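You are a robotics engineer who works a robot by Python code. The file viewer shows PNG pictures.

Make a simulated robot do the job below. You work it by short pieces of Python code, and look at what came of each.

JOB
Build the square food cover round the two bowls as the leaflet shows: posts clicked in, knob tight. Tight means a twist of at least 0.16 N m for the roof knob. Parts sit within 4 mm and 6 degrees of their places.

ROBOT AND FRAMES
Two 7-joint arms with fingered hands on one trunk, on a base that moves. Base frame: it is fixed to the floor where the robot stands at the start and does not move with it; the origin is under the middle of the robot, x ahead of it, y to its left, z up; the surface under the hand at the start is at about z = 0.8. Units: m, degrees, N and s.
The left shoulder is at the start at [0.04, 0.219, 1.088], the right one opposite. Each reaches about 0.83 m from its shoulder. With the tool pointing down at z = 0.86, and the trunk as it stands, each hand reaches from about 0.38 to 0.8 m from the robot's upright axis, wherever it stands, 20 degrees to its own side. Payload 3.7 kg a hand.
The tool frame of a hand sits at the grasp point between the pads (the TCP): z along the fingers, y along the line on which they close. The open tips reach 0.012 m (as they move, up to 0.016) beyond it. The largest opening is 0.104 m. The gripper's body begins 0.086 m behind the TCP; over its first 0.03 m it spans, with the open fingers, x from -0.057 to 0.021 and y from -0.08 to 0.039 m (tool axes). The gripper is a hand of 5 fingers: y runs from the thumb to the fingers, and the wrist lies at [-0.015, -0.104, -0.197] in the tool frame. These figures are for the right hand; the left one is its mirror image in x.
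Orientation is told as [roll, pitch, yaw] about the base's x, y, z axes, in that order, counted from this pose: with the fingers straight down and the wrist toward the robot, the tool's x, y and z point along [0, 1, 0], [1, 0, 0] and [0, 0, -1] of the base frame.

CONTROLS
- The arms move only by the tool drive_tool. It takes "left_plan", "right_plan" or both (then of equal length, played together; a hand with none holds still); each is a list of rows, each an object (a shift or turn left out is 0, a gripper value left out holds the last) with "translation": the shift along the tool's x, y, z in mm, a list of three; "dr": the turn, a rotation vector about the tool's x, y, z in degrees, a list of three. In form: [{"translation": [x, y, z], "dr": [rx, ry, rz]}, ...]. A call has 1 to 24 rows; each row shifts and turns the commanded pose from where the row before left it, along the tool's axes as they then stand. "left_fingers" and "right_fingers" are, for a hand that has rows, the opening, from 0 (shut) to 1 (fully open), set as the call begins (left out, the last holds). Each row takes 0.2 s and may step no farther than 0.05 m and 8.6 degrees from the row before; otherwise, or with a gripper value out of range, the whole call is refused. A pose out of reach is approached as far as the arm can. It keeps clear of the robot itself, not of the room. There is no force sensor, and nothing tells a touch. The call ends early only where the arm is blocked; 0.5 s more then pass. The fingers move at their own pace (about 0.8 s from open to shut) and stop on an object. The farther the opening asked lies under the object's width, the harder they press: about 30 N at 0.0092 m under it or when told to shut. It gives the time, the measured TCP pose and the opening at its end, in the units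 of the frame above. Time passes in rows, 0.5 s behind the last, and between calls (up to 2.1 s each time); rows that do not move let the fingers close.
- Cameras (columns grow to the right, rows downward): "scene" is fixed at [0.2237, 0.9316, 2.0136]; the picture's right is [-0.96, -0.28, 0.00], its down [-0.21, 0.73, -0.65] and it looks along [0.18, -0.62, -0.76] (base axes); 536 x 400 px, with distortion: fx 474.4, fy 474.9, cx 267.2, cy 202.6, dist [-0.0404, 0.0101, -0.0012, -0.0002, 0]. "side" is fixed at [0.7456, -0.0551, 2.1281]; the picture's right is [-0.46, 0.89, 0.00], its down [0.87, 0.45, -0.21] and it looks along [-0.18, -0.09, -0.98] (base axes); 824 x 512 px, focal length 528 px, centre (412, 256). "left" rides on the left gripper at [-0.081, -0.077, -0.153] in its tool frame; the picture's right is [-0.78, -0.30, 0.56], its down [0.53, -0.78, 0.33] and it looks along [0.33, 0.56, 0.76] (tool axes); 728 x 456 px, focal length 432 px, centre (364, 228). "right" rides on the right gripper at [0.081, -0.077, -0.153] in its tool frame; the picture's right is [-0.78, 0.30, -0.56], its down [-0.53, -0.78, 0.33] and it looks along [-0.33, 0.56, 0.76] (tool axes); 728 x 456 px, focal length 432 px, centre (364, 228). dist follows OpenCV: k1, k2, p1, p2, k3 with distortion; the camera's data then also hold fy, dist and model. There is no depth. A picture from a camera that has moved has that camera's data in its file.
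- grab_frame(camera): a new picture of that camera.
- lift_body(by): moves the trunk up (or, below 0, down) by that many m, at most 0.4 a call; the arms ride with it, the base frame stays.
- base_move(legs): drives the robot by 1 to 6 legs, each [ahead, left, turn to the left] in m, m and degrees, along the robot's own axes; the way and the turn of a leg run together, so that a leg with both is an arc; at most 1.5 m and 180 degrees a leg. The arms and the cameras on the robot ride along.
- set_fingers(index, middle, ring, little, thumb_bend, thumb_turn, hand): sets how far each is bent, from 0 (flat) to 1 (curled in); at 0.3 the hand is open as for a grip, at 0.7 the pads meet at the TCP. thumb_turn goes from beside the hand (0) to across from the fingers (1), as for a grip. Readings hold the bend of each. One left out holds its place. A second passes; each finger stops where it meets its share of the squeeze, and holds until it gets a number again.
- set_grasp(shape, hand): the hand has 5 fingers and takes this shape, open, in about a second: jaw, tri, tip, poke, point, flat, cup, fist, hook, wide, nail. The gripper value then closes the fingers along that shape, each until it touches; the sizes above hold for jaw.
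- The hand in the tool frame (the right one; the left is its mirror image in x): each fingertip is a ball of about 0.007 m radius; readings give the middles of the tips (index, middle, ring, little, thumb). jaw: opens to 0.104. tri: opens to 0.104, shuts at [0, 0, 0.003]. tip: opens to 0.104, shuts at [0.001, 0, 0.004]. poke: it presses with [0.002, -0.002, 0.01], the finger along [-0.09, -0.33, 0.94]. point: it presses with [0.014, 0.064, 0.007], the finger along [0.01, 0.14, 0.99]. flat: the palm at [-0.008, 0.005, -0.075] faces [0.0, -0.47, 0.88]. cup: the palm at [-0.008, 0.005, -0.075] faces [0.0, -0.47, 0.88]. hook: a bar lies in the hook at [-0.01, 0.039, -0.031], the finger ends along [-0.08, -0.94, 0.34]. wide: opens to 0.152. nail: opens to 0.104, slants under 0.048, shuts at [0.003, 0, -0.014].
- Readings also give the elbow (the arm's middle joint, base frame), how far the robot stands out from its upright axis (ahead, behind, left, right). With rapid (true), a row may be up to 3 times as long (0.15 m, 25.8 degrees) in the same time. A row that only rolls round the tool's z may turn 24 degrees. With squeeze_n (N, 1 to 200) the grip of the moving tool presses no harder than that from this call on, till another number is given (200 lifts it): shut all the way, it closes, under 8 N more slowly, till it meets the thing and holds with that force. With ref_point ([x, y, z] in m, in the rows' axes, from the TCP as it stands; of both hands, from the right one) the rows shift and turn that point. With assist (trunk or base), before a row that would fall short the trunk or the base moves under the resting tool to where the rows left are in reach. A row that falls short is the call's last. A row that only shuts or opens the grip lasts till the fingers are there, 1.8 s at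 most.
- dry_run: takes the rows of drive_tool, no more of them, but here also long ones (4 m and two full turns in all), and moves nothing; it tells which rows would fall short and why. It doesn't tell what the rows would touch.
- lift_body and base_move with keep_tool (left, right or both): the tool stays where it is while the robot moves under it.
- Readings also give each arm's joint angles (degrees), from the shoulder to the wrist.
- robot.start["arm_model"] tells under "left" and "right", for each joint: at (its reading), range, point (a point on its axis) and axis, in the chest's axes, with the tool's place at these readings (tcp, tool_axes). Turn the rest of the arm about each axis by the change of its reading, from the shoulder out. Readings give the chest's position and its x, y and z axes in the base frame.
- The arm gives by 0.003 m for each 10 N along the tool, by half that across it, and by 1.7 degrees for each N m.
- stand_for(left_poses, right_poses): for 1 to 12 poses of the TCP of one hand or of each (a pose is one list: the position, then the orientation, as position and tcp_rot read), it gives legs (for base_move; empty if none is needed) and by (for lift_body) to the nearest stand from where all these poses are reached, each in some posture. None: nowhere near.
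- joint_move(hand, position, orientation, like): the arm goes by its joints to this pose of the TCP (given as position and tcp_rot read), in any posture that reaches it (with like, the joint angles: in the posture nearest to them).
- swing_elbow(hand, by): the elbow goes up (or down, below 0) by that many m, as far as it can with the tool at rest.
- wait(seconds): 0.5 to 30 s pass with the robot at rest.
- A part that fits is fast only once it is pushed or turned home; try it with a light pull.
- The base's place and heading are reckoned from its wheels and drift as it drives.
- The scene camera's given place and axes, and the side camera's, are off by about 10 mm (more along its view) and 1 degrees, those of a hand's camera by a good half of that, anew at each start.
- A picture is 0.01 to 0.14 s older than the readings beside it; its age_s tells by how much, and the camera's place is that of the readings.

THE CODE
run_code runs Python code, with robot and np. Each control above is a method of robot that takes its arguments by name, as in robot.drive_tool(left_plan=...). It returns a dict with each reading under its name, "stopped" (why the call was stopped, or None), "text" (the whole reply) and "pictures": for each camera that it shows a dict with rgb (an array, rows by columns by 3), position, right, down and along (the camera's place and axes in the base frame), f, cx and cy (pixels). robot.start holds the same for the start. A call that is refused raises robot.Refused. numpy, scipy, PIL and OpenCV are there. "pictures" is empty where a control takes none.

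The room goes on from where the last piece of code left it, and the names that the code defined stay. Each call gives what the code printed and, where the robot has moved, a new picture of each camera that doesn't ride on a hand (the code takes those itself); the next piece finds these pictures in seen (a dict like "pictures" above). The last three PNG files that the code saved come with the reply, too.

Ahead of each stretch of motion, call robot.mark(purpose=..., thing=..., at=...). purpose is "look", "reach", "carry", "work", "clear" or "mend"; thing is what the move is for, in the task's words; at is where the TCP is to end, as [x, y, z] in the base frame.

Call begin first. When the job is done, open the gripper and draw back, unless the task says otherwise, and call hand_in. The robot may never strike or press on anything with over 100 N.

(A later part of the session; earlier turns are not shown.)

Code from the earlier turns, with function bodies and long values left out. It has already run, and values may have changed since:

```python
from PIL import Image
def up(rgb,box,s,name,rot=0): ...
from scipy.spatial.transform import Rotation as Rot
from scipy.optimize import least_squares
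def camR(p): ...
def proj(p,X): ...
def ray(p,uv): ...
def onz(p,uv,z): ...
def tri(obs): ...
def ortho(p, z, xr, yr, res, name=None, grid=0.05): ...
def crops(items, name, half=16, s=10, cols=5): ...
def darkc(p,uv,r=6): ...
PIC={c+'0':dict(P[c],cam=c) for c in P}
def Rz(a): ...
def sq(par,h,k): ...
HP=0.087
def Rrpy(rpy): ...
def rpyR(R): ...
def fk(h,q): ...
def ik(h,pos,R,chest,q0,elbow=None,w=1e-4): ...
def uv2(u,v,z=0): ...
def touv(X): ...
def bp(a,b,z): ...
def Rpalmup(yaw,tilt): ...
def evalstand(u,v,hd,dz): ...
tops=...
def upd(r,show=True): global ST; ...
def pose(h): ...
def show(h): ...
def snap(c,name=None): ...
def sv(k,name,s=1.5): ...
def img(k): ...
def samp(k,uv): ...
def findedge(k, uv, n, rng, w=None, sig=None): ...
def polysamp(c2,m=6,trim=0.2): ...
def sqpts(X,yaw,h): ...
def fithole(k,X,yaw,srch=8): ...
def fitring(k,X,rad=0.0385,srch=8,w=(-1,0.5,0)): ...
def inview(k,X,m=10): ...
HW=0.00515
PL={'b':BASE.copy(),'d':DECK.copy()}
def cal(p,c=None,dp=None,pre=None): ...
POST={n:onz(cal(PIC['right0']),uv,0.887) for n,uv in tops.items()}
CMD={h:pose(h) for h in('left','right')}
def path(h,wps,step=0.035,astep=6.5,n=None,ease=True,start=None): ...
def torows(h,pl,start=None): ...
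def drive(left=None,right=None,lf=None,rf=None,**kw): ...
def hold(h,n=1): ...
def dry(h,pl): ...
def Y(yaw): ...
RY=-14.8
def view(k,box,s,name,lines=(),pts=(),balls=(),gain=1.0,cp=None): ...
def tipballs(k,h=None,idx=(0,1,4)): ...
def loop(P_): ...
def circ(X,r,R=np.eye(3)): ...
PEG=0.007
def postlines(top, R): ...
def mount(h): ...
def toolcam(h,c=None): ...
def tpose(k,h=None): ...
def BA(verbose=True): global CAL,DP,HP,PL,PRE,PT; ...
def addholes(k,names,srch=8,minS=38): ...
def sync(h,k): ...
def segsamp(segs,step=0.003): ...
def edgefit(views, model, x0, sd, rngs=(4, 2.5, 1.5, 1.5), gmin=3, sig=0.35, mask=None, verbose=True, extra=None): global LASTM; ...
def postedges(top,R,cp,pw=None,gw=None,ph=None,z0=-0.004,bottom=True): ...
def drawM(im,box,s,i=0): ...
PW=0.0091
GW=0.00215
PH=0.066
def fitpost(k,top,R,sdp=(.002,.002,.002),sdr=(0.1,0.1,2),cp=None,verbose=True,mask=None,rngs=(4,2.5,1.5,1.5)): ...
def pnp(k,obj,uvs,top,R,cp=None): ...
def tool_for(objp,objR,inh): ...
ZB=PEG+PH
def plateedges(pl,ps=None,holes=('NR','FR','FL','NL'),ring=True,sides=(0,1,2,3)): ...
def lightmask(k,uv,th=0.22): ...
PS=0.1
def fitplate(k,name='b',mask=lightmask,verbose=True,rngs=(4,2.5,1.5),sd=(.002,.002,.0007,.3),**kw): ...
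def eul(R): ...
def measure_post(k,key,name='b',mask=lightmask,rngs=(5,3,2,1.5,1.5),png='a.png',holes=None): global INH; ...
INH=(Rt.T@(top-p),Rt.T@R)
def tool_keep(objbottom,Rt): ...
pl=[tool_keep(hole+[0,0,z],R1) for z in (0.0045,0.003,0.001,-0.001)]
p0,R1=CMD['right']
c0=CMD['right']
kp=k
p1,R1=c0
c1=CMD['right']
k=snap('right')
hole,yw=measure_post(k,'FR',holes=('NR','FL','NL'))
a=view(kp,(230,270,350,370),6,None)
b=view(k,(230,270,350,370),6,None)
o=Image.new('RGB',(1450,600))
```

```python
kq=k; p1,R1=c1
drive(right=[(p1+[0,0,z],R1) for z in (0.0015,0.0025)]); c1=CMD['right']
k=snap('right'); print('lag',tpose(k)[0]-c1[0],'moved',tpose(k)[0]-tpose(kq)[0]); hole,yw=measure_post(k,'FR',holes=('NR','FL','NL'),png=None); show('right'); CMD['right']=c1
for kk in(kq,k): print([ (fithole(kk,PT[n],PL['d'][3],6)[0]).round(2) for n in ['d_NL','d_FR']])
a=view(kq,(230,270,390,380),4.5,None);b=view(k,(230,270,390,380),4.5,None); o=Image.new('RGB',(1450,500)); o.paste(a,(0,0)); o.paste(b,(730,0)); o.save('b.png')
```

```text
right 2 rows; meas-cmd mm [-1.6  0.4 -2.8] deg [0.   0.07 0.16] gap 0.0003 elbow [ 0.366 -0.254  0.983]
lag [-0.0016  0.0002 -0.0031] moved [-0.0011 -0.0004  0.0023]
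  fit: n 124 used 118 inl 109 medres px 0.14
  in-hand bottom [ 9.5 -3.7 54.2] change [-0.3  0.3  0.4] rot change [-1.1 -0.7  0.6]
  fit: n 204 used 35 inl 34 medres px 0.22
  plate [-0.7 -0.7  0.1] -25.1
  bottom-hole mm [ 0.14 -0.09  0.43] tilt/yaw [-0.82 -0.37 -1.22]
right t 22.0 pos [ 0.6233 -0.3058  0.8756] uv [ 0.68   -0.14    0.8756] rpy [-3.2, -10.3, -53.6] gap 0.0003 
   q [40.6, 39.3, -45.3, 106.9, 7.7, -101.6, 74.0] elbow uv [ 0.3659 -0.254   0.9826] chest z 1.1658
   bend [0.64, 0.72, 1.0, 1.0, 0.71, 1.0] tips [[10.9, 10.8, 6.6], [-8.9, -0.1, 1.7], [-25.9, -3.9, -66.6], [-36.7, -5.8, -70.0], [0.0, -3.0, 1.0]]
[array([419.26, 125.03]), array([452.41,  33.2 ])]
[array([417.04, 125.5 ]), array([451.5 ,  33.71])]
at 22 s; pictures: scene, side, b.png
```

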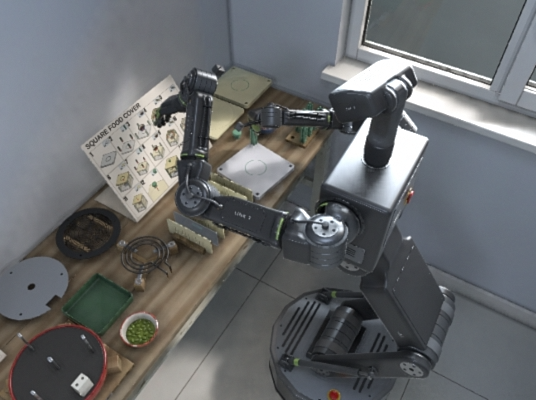

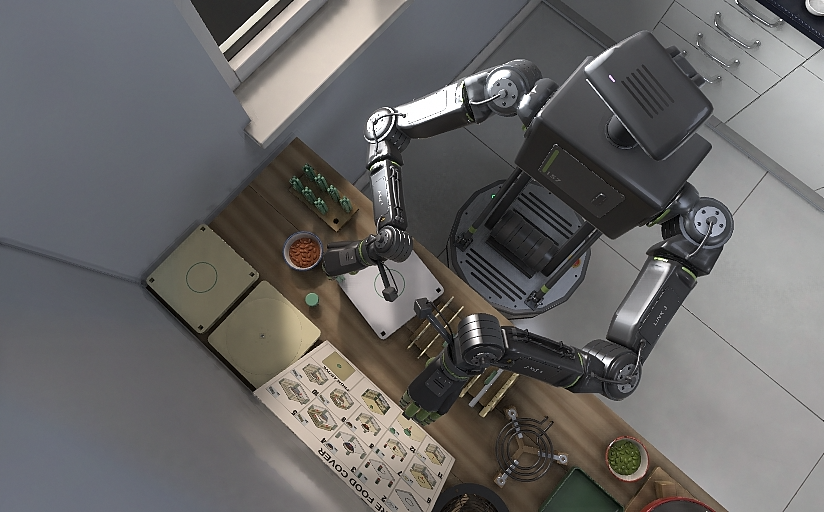

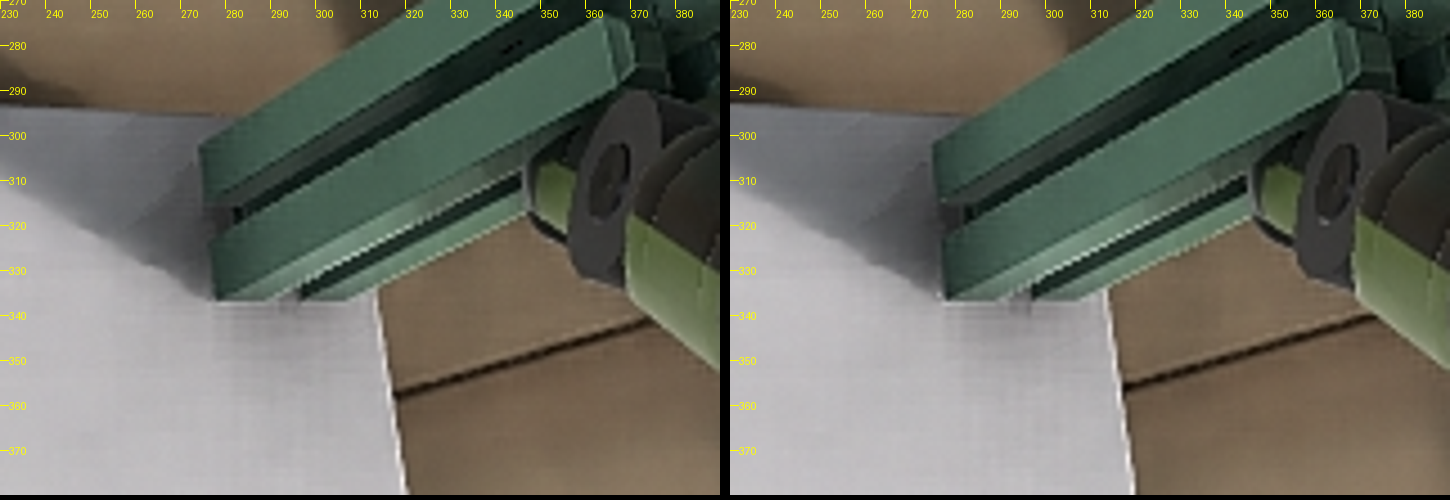

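```python
p1,R1=CMD['right']
drive(right=[(p1-[0,0,z],R1) for z in (0.003,0.0058)])
robot.mark(purpose='clear',thing='post',at=list(CMD['right'][0]+[0,0,0.04]))
upd(robot.set_grasp(shape='tip',hand='right')); show('right')
k=snap('right'); sv(k,'a.png',1.5); kopen=k
# refresh rack posts with the present calibration
V=[(k_,cal(PIC[k_])) for k_ in('right0','rightA','rightB','rightC','rightD')]
ZT=PT['pegB2'][2]; print(ZT)
PYAW={}
for n in POST:
    top=PT['peg'+n] if 'peg'+n in PT else onz(cal(PIC['right0']),tops[n],ZT)
    VV=V if n in('B2','F1','F2') else V[:3]
    x,cv=edgefit(VV,lambda x,k,cp:postedges(np.r_[x[:2],x[3]],Rz(x[2]),cp),[top[0],top[1],RY,ZT-0.001],[.002,.002,3,.002],verbose=False); print(n,touv(np.r_[x[:2],x[3]]),x[2].round(1),touv(top))
    POST[n]=np.r_[x[:2],x[3]]; PYAW[n]=x[2]
```

```text
right 2 rows; meas-cmd mm [-1.5 -1.8  0.7] deg [-0.18 -0.18 -0.03] gap 0.0003 elbow [ 0.365 -0.255  0.977]
right t 23.5 pos [ 0.6237 -0.3071  0.8711] uv [ 0.6807 -0.1412  0.8711] rpy [-3.1, -10.3, -53.6] gap 0.0944 
   q [40.1, 39.1, -45.4, 106.4, 7.3, -100.8, 74.4] elbow uv [ 0.3654 -0.2548  0.977 ] chest z 1.1655
   bend [0.34, 0.92, 0.96, 0.98, 0.34, 0.98] tips [[1.6, 52.6, 3.8], [-8.8, -4.8, -46.4], [-24.6, -7.4, -56.4], [-35.8, -8.3, -63.9], [-0.2, -52.3, 4.1]]
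0.8864495711508014
B1 [ 0.5866 -0.2513  0.8885] -13.3 [ 0.5882 -0.2514  0.8859]
B2 [ 0.5873 -0.2943  0.8852] -15.7 [ 0.5879 -0.2946  0.8864]
B3 [ 0.5893 -0.3392  0.8794] -20.8 [ 0.5877 -0.3379  0.8868]
Traceback (most recent call last):
  File "code36", line 14, in <module>
    x,cv=edgefit(VV,lambda x,k,cp:postedges(np.r_[x[:2],x[3]],Rz(x[2]),cp),[top[0],top[1],RY,ZT-0.001],[.002,.002,3,.002],verbose=False); print(n,touv(np.r_[x[:2],x[3]]),x[2].round(1),touv(top))
         ~~~~~~~^^^^^^^^^^^^^^^^^^^^^^^^^^^^^^^^^^^^^^^^^^^^^^^^^^^^^^^^^^^^^^^^^^^^^^^^^^^^^^^^^^^^^^^^^^^^^^^^^^^^^^^^^^^^^^^^^^^^^^^^
  File "code22", line 27, in edgefit
    s=least_squares(res,x,loss=loss,f_scale=1.5 if rg<3 else 3,x_scale=sd,max_nfev=25); x=s.x
  File "code22", line 20, in res
    for (k,cp),(m,n,w) in zip(views,M): r.append(((proj(cp,model(x,k,cp)[0])-m)*n).sum(1)*w/sig)
                                                   ~~~~~~~~~~~~~~~~~~~~~~~~~^~
ValueError: operands could not be broadcast together with shapes (92,2) (124,2)
at 24 s; pictures: scene, side, a.png
```

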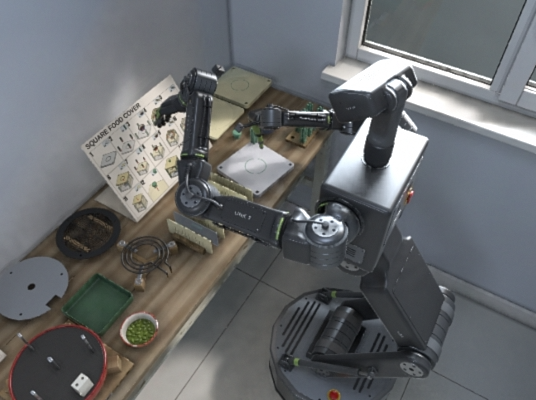

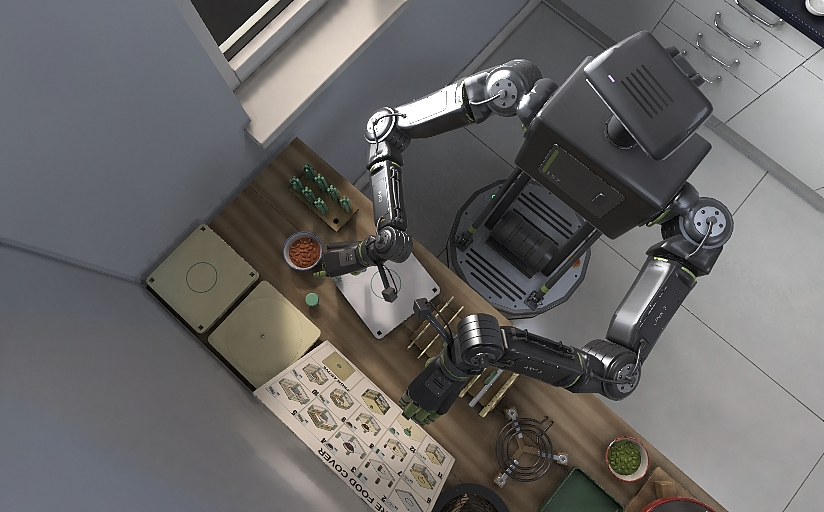

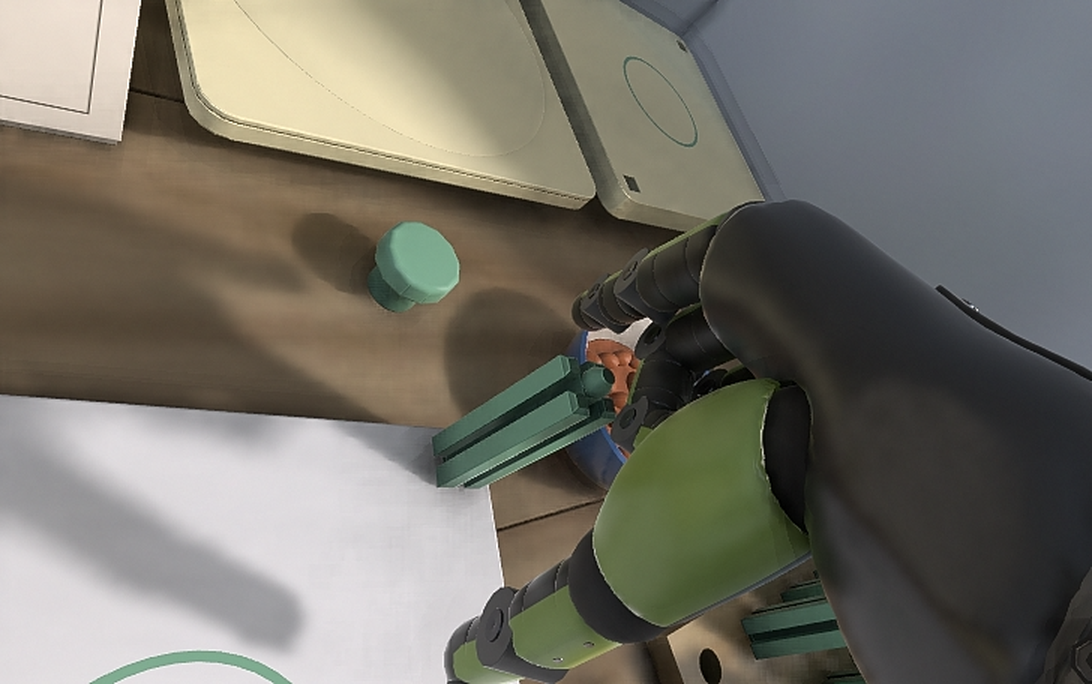

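```python
def postedges(top,R,cp,pw=None,gw=None,ph=None,bottom=True,ref=None):
    pw=pw or PW; gw=gw or GW; ph=ph or PH
    t0,R0_=ref or (top,R)
    c=R0_.T@(cp['position']-t0); sx,sy=np.sign(c[0]),np.sign(c[1]); zt=-PEG; zb=-PEG-ph
    vx,vy=abs(c[0])>0.02,abs(c[1])>0.02
    E=[(sx*pw,-sy*pw),(-sx*pw,sy*pw),(sx*pw,sy*pw)]
    if vx: E+=[(sx*pw,gw),(sx*pw,-gw)]
    if vy: E+=[(gw,sy*pw),(-gw,sy*pw)]
    A=[];D=[]
    for x,y in E:
        for t in np.linspace(0.07,0.96,16): A.append((x,y,zt-t*ph));D.append((0,0,1))
    if bottom:
        for s in(-1,1):
            for t in (0.25,0.5,0.75):
                q=s*(gw+t*(pw-gw)); A+= [(sx*pw,q,zb),(q,sy*pw,zb)]; D+=[(0,1,0),(1,0,0)]
    return top+np.array(A)@R.T,np.array(D,float)@R.T
def fitpost(k,top,R,sdp=(.002,.002,.002),sdr=(0.1,0.1,2),cp=None,verbose=True,mask=None,rngs=(4,2.5,1.5,1.5)):
    cp=cp or cal(PIC[k]); f=lambda x:(top+x[:3],Rot.from_rotvec(np.radians(x[3:])).as_matrix()@R)
    x,cv=edgefit([(k,cp)],lambda x,k,cp:postedges(*f(x),cp,ref=(top,R)),np.zeros(6),list(sdp)+list(sdr),verbose=verbose,mask=mask,rngs=rngs)
    return f(x)+(cv,)
ks=snap('side')
def sideplate(ks,pl0,keys=('NR','FR','FL','NL'),srch=6):
    ob=[]
    for n in keys:
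        uv,hw,s=fithole(ks,sq(pl0,HP,n),pl0[3],srch)
        if s>35: ob.append((n,uv))
    cp=cal(PIC[ks]); s=least_squares(lambda x:np.concatenate([proj(cp,sq([x[0],x[1],pl0[2],x[2]],HP,n))-uv for n,uv in ob]),[pl0[0],pl0[1],pl0[3]])
    print('side',[n for n,_ in ob],s.fun.round(2)); return np.array([s.x[0],s.x[1],pl0[2],s.x[2]])
print('ref',sideplate('side0',PL['b']),PL['b'])
PL['c']=sideplate(ks,PL['b'],('NR','FL','NL')); print(PL['c'])
x=fitplate(kopen,'c',holes=('NR',),sd=(.002,.002,.0005,.5)); print(x)
print(fitring(kopen,x[:3],0.0372,4),proj(cal(PIC[kopen]),x[:3]))
hole=sq(x,HP,'FR'); top,R,cv=fitpost(kopen,hole+[0,0,ZB],Rz(x[3]),sdp=(.002,.002,.0001),sdr=(1,1,2)); print((top+R@[0,0,-ZB]-hole)*1000,eul(R))
top,R,cv=fitpost(kopen,hole+[0,0,ZB],Rz(x[3]),sdp=(.003,.003,.003),sdr=(1,1,2)); print((top+R@[0,0,-ZB]-hole)*1000,eul(R))
box=(270,220,430,340); im=view(kopen,box,8,None,lines=postlines(hole+[0,0,ZB],Rz(x[3])),gain=1.2); drawM(im,box,8).save('a.png')
for n in POST:
    POST[n]=(PT['peg'+n].copy() if 'peg'+n in PT else onz(cal(PIC['right0']),tops[n],ZT)); POST[n][2]=0.8855; PYAW[n]=-14.6
```

```text
side ['NR', 'FR', 'FL', 'NL'] [ 0.07  0.07 -0.01  0.08 -0.05 -0.08 -0.   -0.06]
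ref [  0.5907  -0.1908   0.8203 -24.7218] [  0.5909  -0.1909   0.8203 -24.75  ]
side ['NR', 'FL', 'NL'] [ 0.02  1.   -0.15 -0.58  0.13 -0.36]
[  0.5917  -0.2001   0.8203 -25.7528]
  fit: n 164 used 5 inl 4 medres px 0.14
  plate [ 0.4 -1.1  0.1] -25.85
[  0.5921  -0.2012   0.8204 -25.8543]
(array([119.9271, 575.5942]), np.float64(0.0372), np.float64(0.0)) [119.9271 575.5942]
  fit: n 124 used 54 inl 28 medres px 0.54
[ 0.4197 -3.0524  0.0366] [  0.86  -1.48 -32.84]
  fit: n 124 used 60 inl 55 medres px 0.11
[ -0.7751 -11.8592 -12.87  ] [  0.2    0.14 -27.42]
at 24 s; pictures: a.png
```

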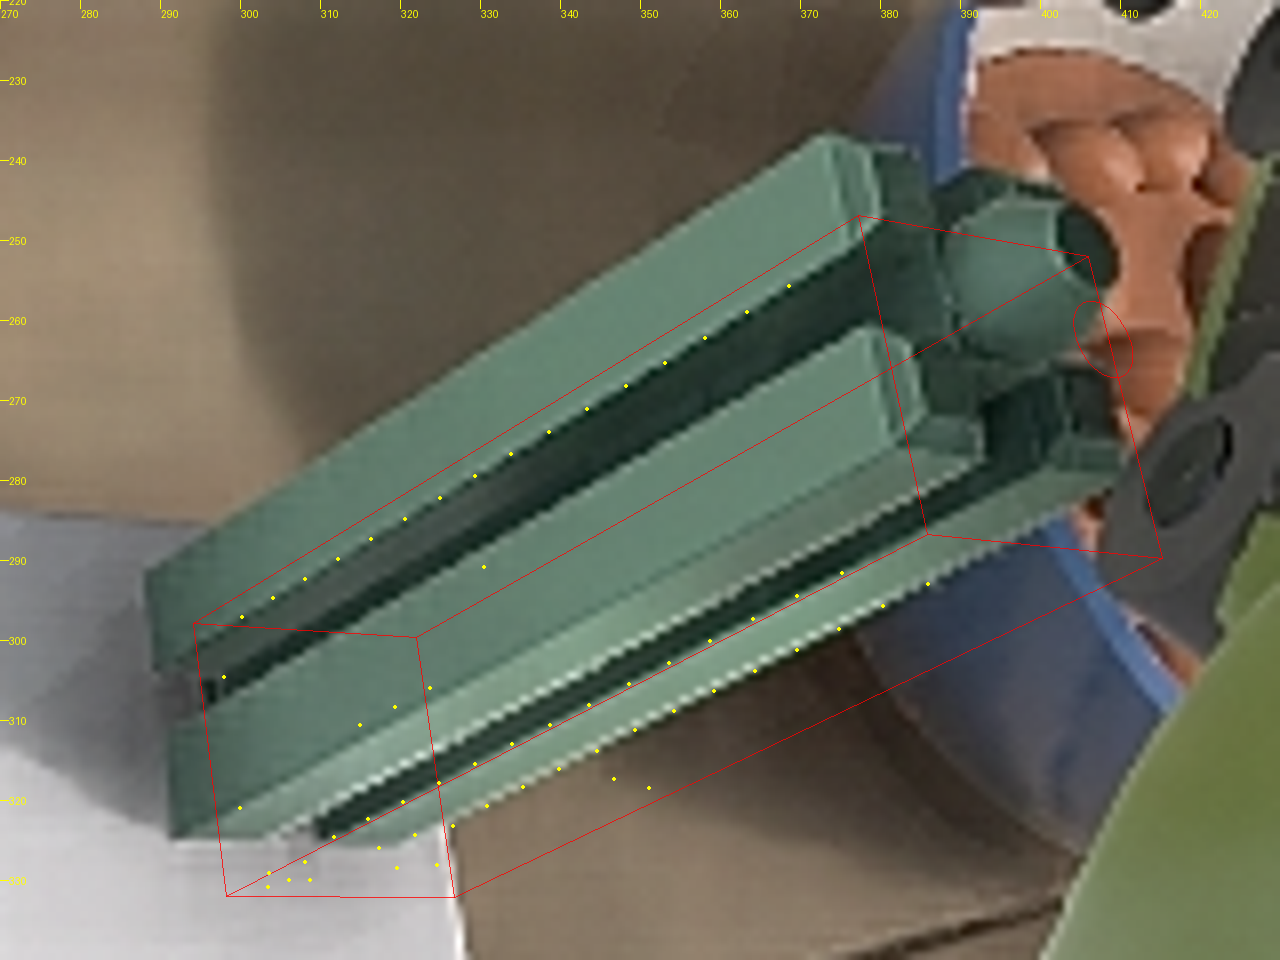

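```python
x=fitplate(kopen,'c',holes=('NR',),sd=(.005,.005,.0005,1.5),rngs=(12,8,4,2,1.5)); print(x)
PL['c']=x
x2=fitplate(ks,'c',sd=(.005,.005,.0001,1.5),rngs=(3,2,1.5),mask=None); print(x2)
X,D=plateedges(x)
view(ks,(320,220,460,350),9,'b.png',lines=[loop(sqpts(x[:3],x[3],PS))]+[loop(sqpts(sq(x,HP,n),x[3],HW)) for n in('NR','FL','NL')])
hole=sq(x,HP,'FR')
top,R,cv=fitpost(kopen,hole+[0,0,ZB],Rz(x[3]),sdp=(.003,.003,.003),sdr=(1,1,2)); print((top+R@[0,0,-ZB]-hole)*1000,eul(R))
box=(270,220,430,340); im=view(kopen,box,8,None,lines=postlines(hole+[0,0,ZB],Rz(x[3])),gain=1.2); drawM(im,box,8).save('a.png')
```

```text
fit: n 164 used 33 inl 32 medres px 0.2
  plate [ 3.9  0.7 -0. ] -25.5
[  0.5957  -0.1994   0.8203 -25.4969]
  fit: n 224 used 199 inl 155 medres px 0.19
  plate [-2.6 -0.2  0. ] -25.65
[  0.5931  -0.1995   0.8203 -25.646 ]
  fit: n 124 used 124 inl 120 medres px 0.1
[ 0.3162 -0.7655 -0.2743] [  0.18   0.16 -26.24]
at 24 s; pictures: b.png, a.png
```

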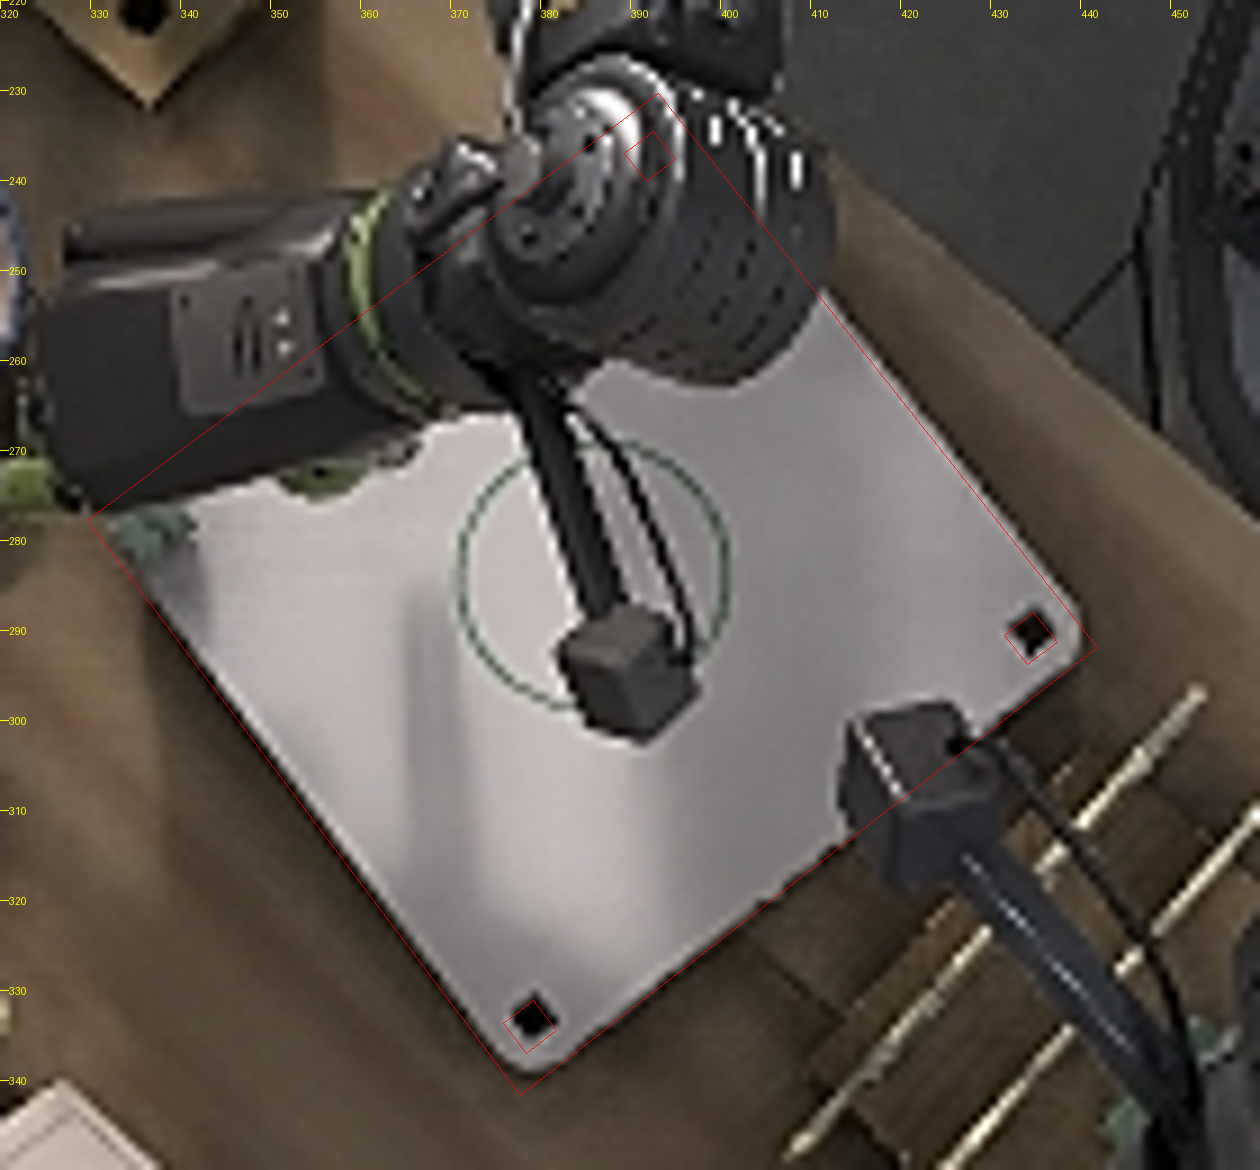

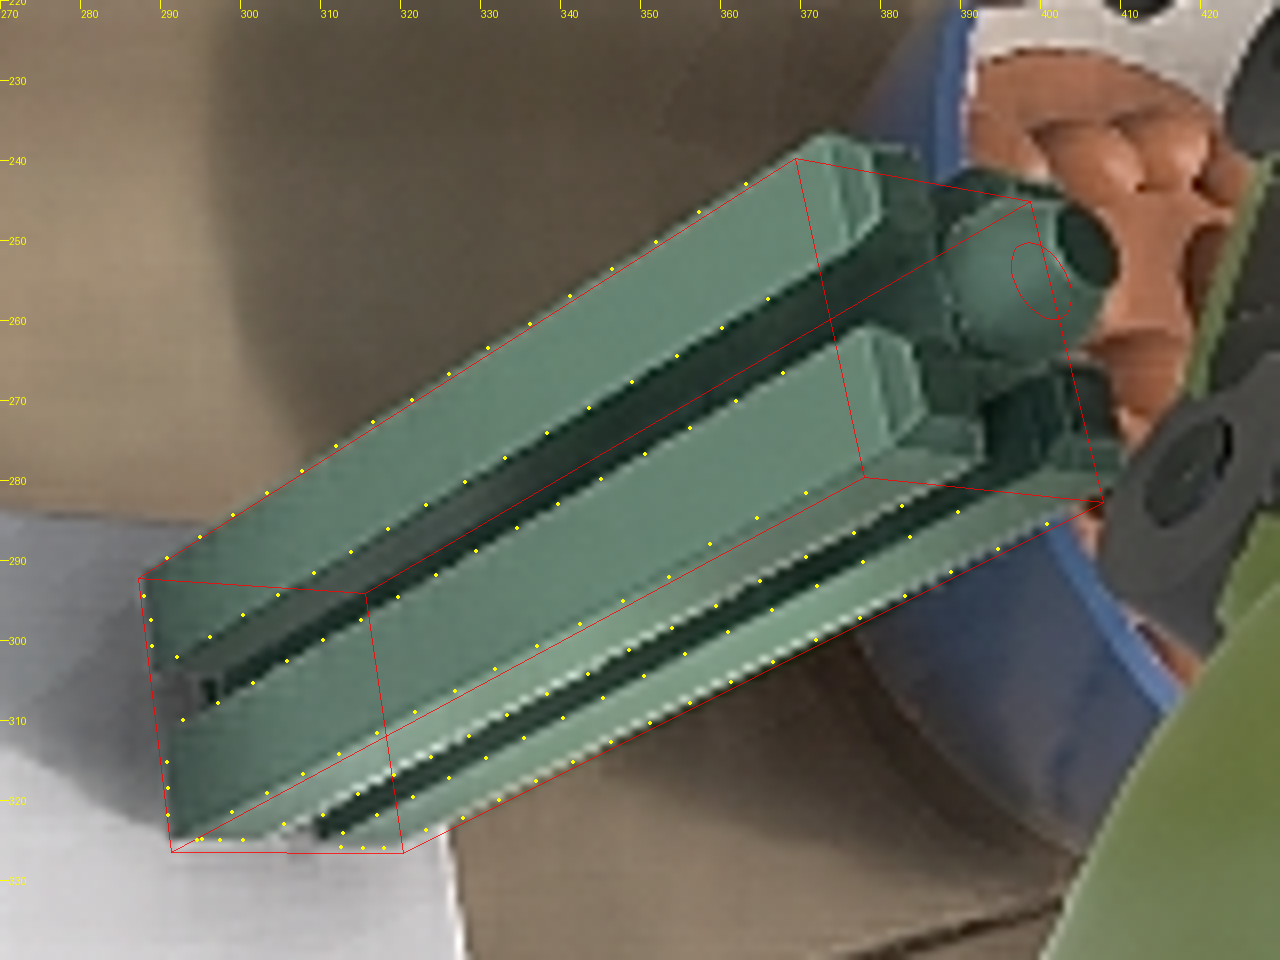

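```python
PH=0.068;PEG=0.0085;ZB=PH+PEG
for n in POST: POST[n][2]=0.889
PL['c']=np.array([0.5942,-0.1995,0.8203,-25.6])
sync('right',kopen); p,R=CMD['right']
robot.mark(purpose='reach',thing='post',at=list(np.r_[POST['B2'][:2],0.868]))
drive(right=path('right',[(p+[0,0,0.04],R),((p+POST['B2'])/2*[1,1,0]+[0,0,0.93],Y(-33)),(np.r_[POST['B2'][:2],0.912],Y(-14.6))],step=0.03),rf=0.56); show('right')
def measure_rack(k,n,png='a.png'):
    p,Rt=tpose(k)
    top,R,cv=fitpost(k,POST[n],Rz(PYAW[n]),sdp=(.002,.002,.0007),sdr=(.2,.2,2)); print('  post in tool',(Rt.T@(top-p)*1000).round(1),'vs map',((top-POST[n])*1000).round(1),eul(R))
    box=(230,210,450,400); im=view(k,box,5.5,None,lines=postlines(top,R),balls=tipballs(k,idx=(0,4)),gain=1.4); drawM(im,box,5.5)
    if png: im.save(png)
    CMD['right']=(p,Rt); return top,eul(R)[2]
k=snap('right'); top,yw=measure_rack(k,'B2')
```

```text
right 10 rows; meas-cmd mm [-3.6  1.9  1.5] deg [ 0.17 -0.15 -0.1 ] gap 0.0568 elbow [ 0.206 -0.382  1.194]
right t 26.2 pos [ 0.4918 -0.4305  0.9135] uv [ 0.5839 -0.2937  0.9135] rpy [0.2, -0.1, -14.7] gap 0.0568 
   q [6.1, 96.2, -21.6, 111.1, 71.0, -39.5, 31.4] elbow uv [ 0.2064 -0.3823  1.194 ] chest z 1.1659
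   bend [0.47, 0.93, 0.95, 0.96, 0.49, 1.0] tips [[0.0, 36.1, 4.1], [-9.1, -5.0, -46.9], [-25.1, -6.9, -55.8], [-35.8, -7.5, -62.1], [-0.1, -36.6, 2.9]]
  fit: n 124 used 122 inl 113 medres px 0.15
  post in tool [-0.6  2.7 24.3] vs map [-0.3  0.1  0.8] [  0.04  -0.22 -14.51]
at 26 s; pictures: scene, side, a.png
```

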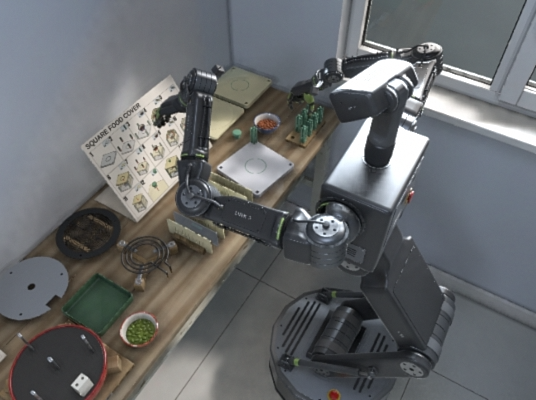

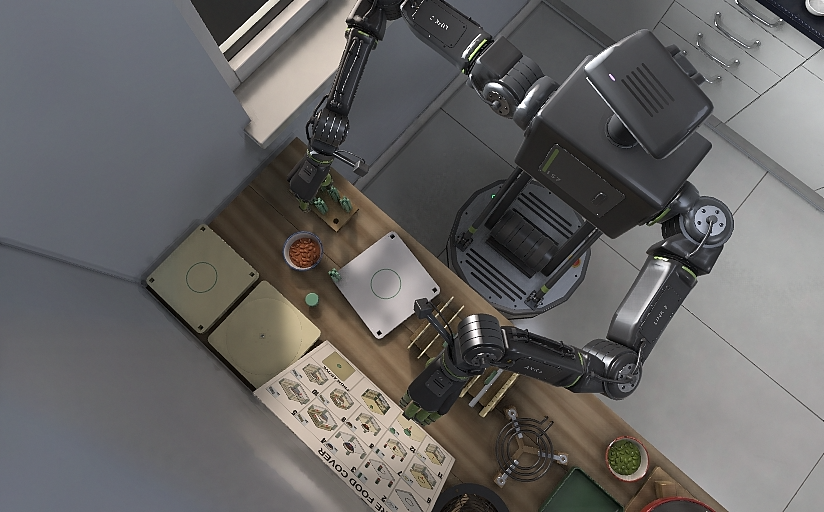

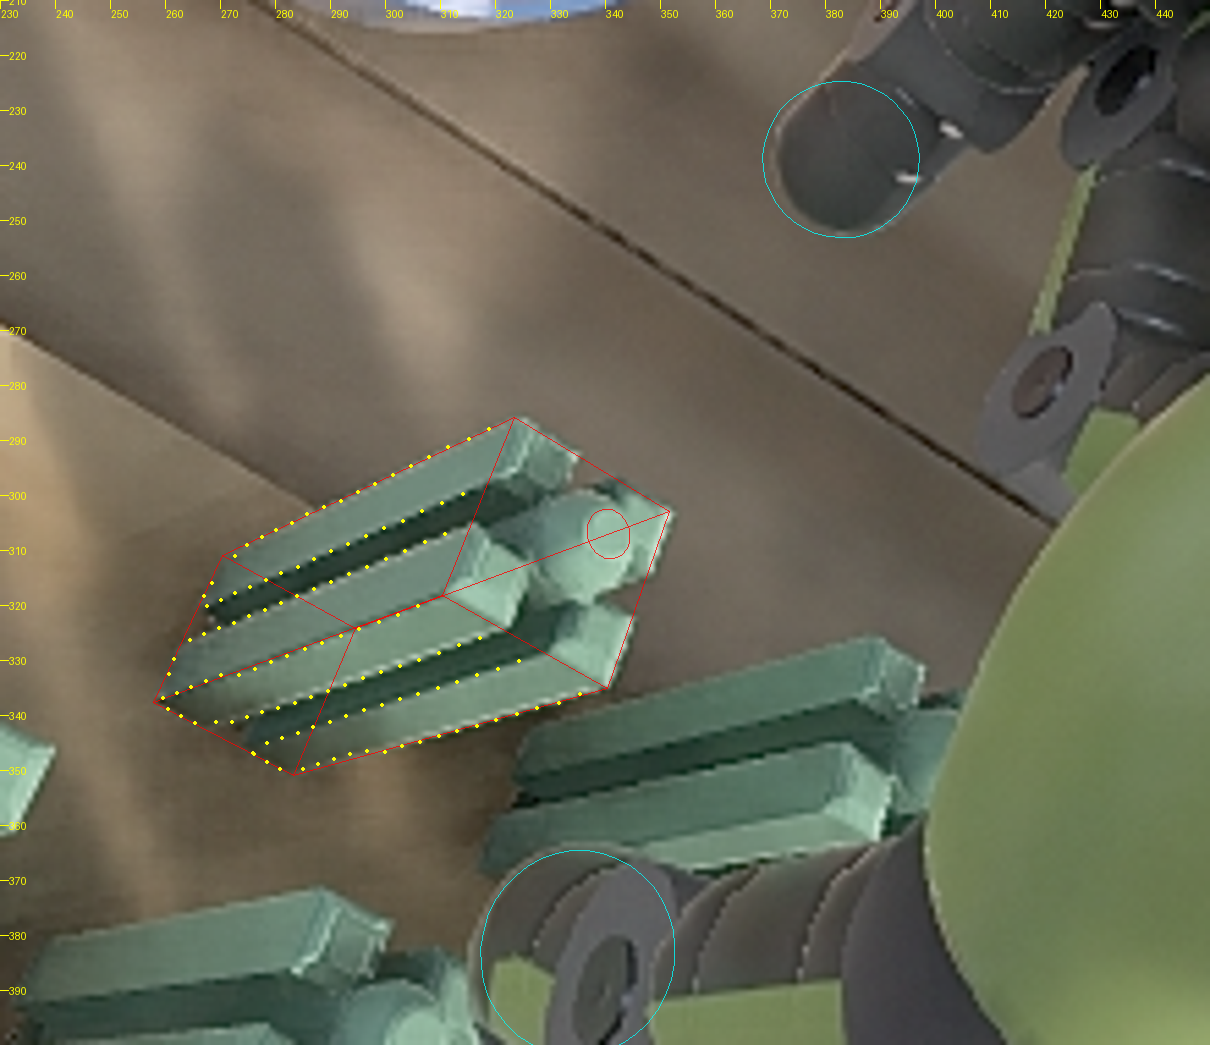

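```python
def grab_post(top,yw,sq_n=10,depth=0.019):
    global INH
    R=Y(yw); tg=top-[0,0,depth]-R@np.array([0.0003,-0.0003,0])
    drive(right=path('right',[(tg+[0,0,0.028],R),(tg,R)],n=5),rf=0.25)
    k=snap('right'); p,Rt=tpose(k)
    top2,R2,cv=fitpost(k,top,Rz(yw),sdp=(.002,.002,.0007),sdr=(.2,.2,2)); o=Rt.T@(top2-p); print('  post in tool',(o*1000).round(1),eul(R2))
    CMD['right']=(p,Rt); d=np.array([o[0]-0.0003,o[1]+0.0003,0])
    drive(right=[(p+Rt@d,Rt)]*2,rf=0.0,squeeze_n=sq_n); show('right')
    k=snap('right'); p,Rt=tpose(k)
    top3,R3,cv=fitpost(k,top2,R2,sdp=(.002,.002,.001),sdr=(2,2,4),rngs=(6,4,2.5,1.5,1.5)); INH=(Rt.T@(top3-p),Rt.T@R3); print('  held: post in tool',(INH[0]*1000).round(1),eul(R3))
    box=(260,210,440,390); im=view(k,box,6,None,lines=postlines(top3,R3),balls=tipballs(k,idx=(0,4)),gain=1.4); drawM(im,box,6).save('a.png')
    CMD['right']=(p,Rt); return top3,R3
top,R=grab_post(top,yw)
```

```text
right 5 rows; meas-cmd mm [ 0.   0.3 -0.8] deg [-0.15 -0.17 -0.39] gap 0.0268 elbow [ 0.212 -0.384  1.154]
  fit: n 124 used 117 inl 104 medres px 0.11
  post in tool [  0.2  -0.4 -20.3] [  0.07  -0.01 -13.81]
right 2 rows; meas-cmd mm [ 0.5 -0.2 -0.4] deg [-0.12 -0.11 -0.03] gap 0.0082 elbow [ 0.212 -0.384  1.154]
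right t 29.2 pos [ 0.4957 -0.4324  0.8686] uv [ 0.5882 -0.2945  0.8686] rpy [-0.1, -0.3, -14.9] gap 0.0082 
   q [4.4, 88.7, -22.2, 108.2, 63.6, -39.6, 31.5] elbow uv [ 0.2115 -0.3839  1.1544] chest z 1.1659
   bend [0.69, 0.97, 0.99, 1.0, 0.67, 1.0] tips [[0.6, 9.4, 3.3], [-8.6, -2.6, -53.9], [-25.0, -7.0, -61.7], [-36.1, -6.6, -68.2], [0.8, -8.2, 2.6]]
  fit: n 124 used 111 inl 94 medres px 0.13
  held: post in tool [  1.6   0.8 -20.7] [ -0.89   1.84 -14.38]
at 29 s; pictures: scene, side, a.png
```

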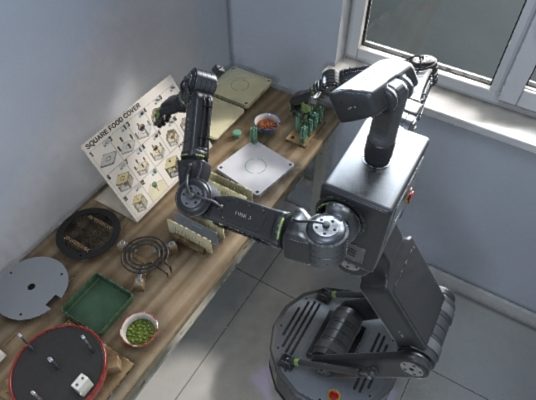

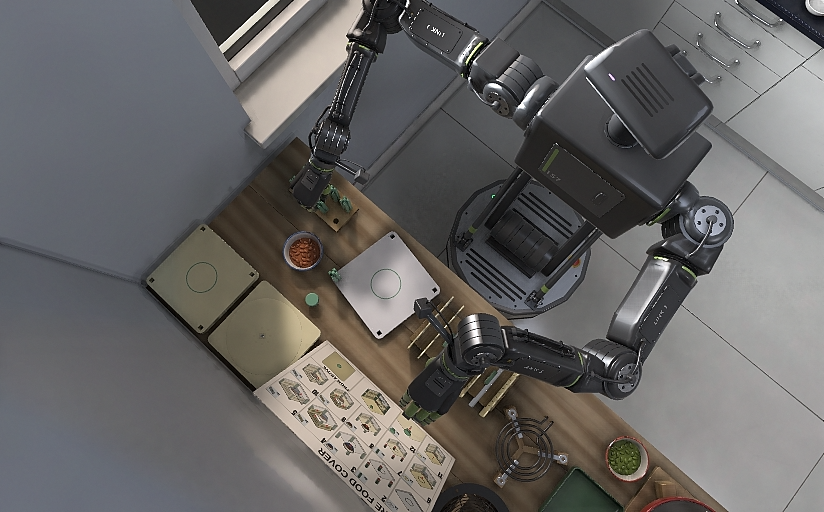

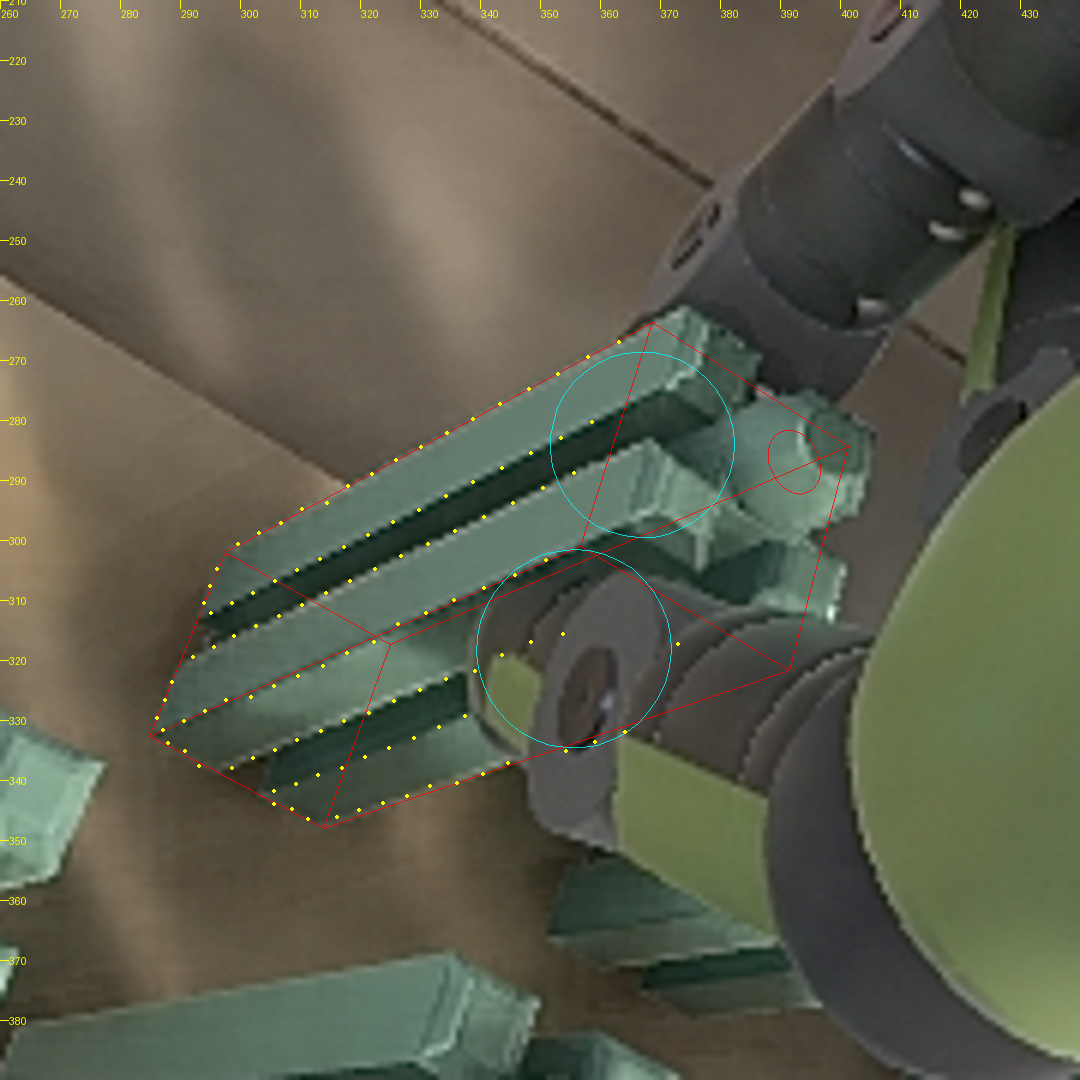

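```python
def carry_post(top,R,name,key,via=(),hz=0.024):
    pl_=PL[name]; hole=sq(pl_,HP,key); Rg=Rz(pl_[3])
    robot.mark(purpose='carry',thing='post',at=list(tool_for(hole+[0,0,ZB],Rg,INH)[0]))
    w=[tool_for(top+[0,0,0.022],R,INH)]+[tool_for(np.array(v[0]),Rz(v[1]),INH) for v in via]+[tool_for(hole+[0,0,ZB+hz],Rg,INH)]
    pl=path('right',w[:1],n=2,ease=False); pl+=path('right',w[1:],step=0.032,start=pl[-1])
    drive(right=pl); return snap('right')
k=carry_post(top,R,'c','NR',via=[(uv2(0.594,-0.275,0.935),-15),(uv2(0.585,-0.21,0.938),-19)])
hole,yw=measure_post(k,'NR','c'); show('right'); sv(k,'b.png')
```

```text
right 10 rows; meas-cmd mm [-2.2 -0.1  1.5] deg [ 0.19 -0.16  0.22] gap 0.0089 elbow [ 0.248 -0.348  1.031]
  fit: n 124 used 112 inl 92 medres px 0.21
  in-hand bottom [-0.2 -3.6 56.4] change [-0.7 -1.8  0.6] rot change [ 1.8 -0.6 -1.7]
  fit: n 224 used 135 inl 125 medres px 0.06
  plate [ 0.4 -0.1 -0.7] -25.49
  bottom-hole mm [-4.58  1.39 25.39] tilt/yaw [-0.54  1.78  1.64]
right t 31.8 pos [ 0.4754 -0.2415  0.9016] uv [ 0.5207 -0.1148  0.9016] rpy [1.1, -2.0, -25.8] gap 0.0089 
   q [16.4, 64.1, -27.3, 143.2, 31.1, -89.6, 67.7] elbow uv [ 0.248  -0.3477  1.0313] chest z 1.1651
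   bend [0.69, 1.0, 1.0, 1.0, 0.67, 1.0] tips [[0.6, 9.4, 3.3], [-8.3, -2.5, -59.0], [-24.7, -3.6, -65.5], [-36.5, -4.5, -69.8], [0.2, -8.8, 2.3]]
at 32 s; pictures: scene, side, a.png, b.png
```

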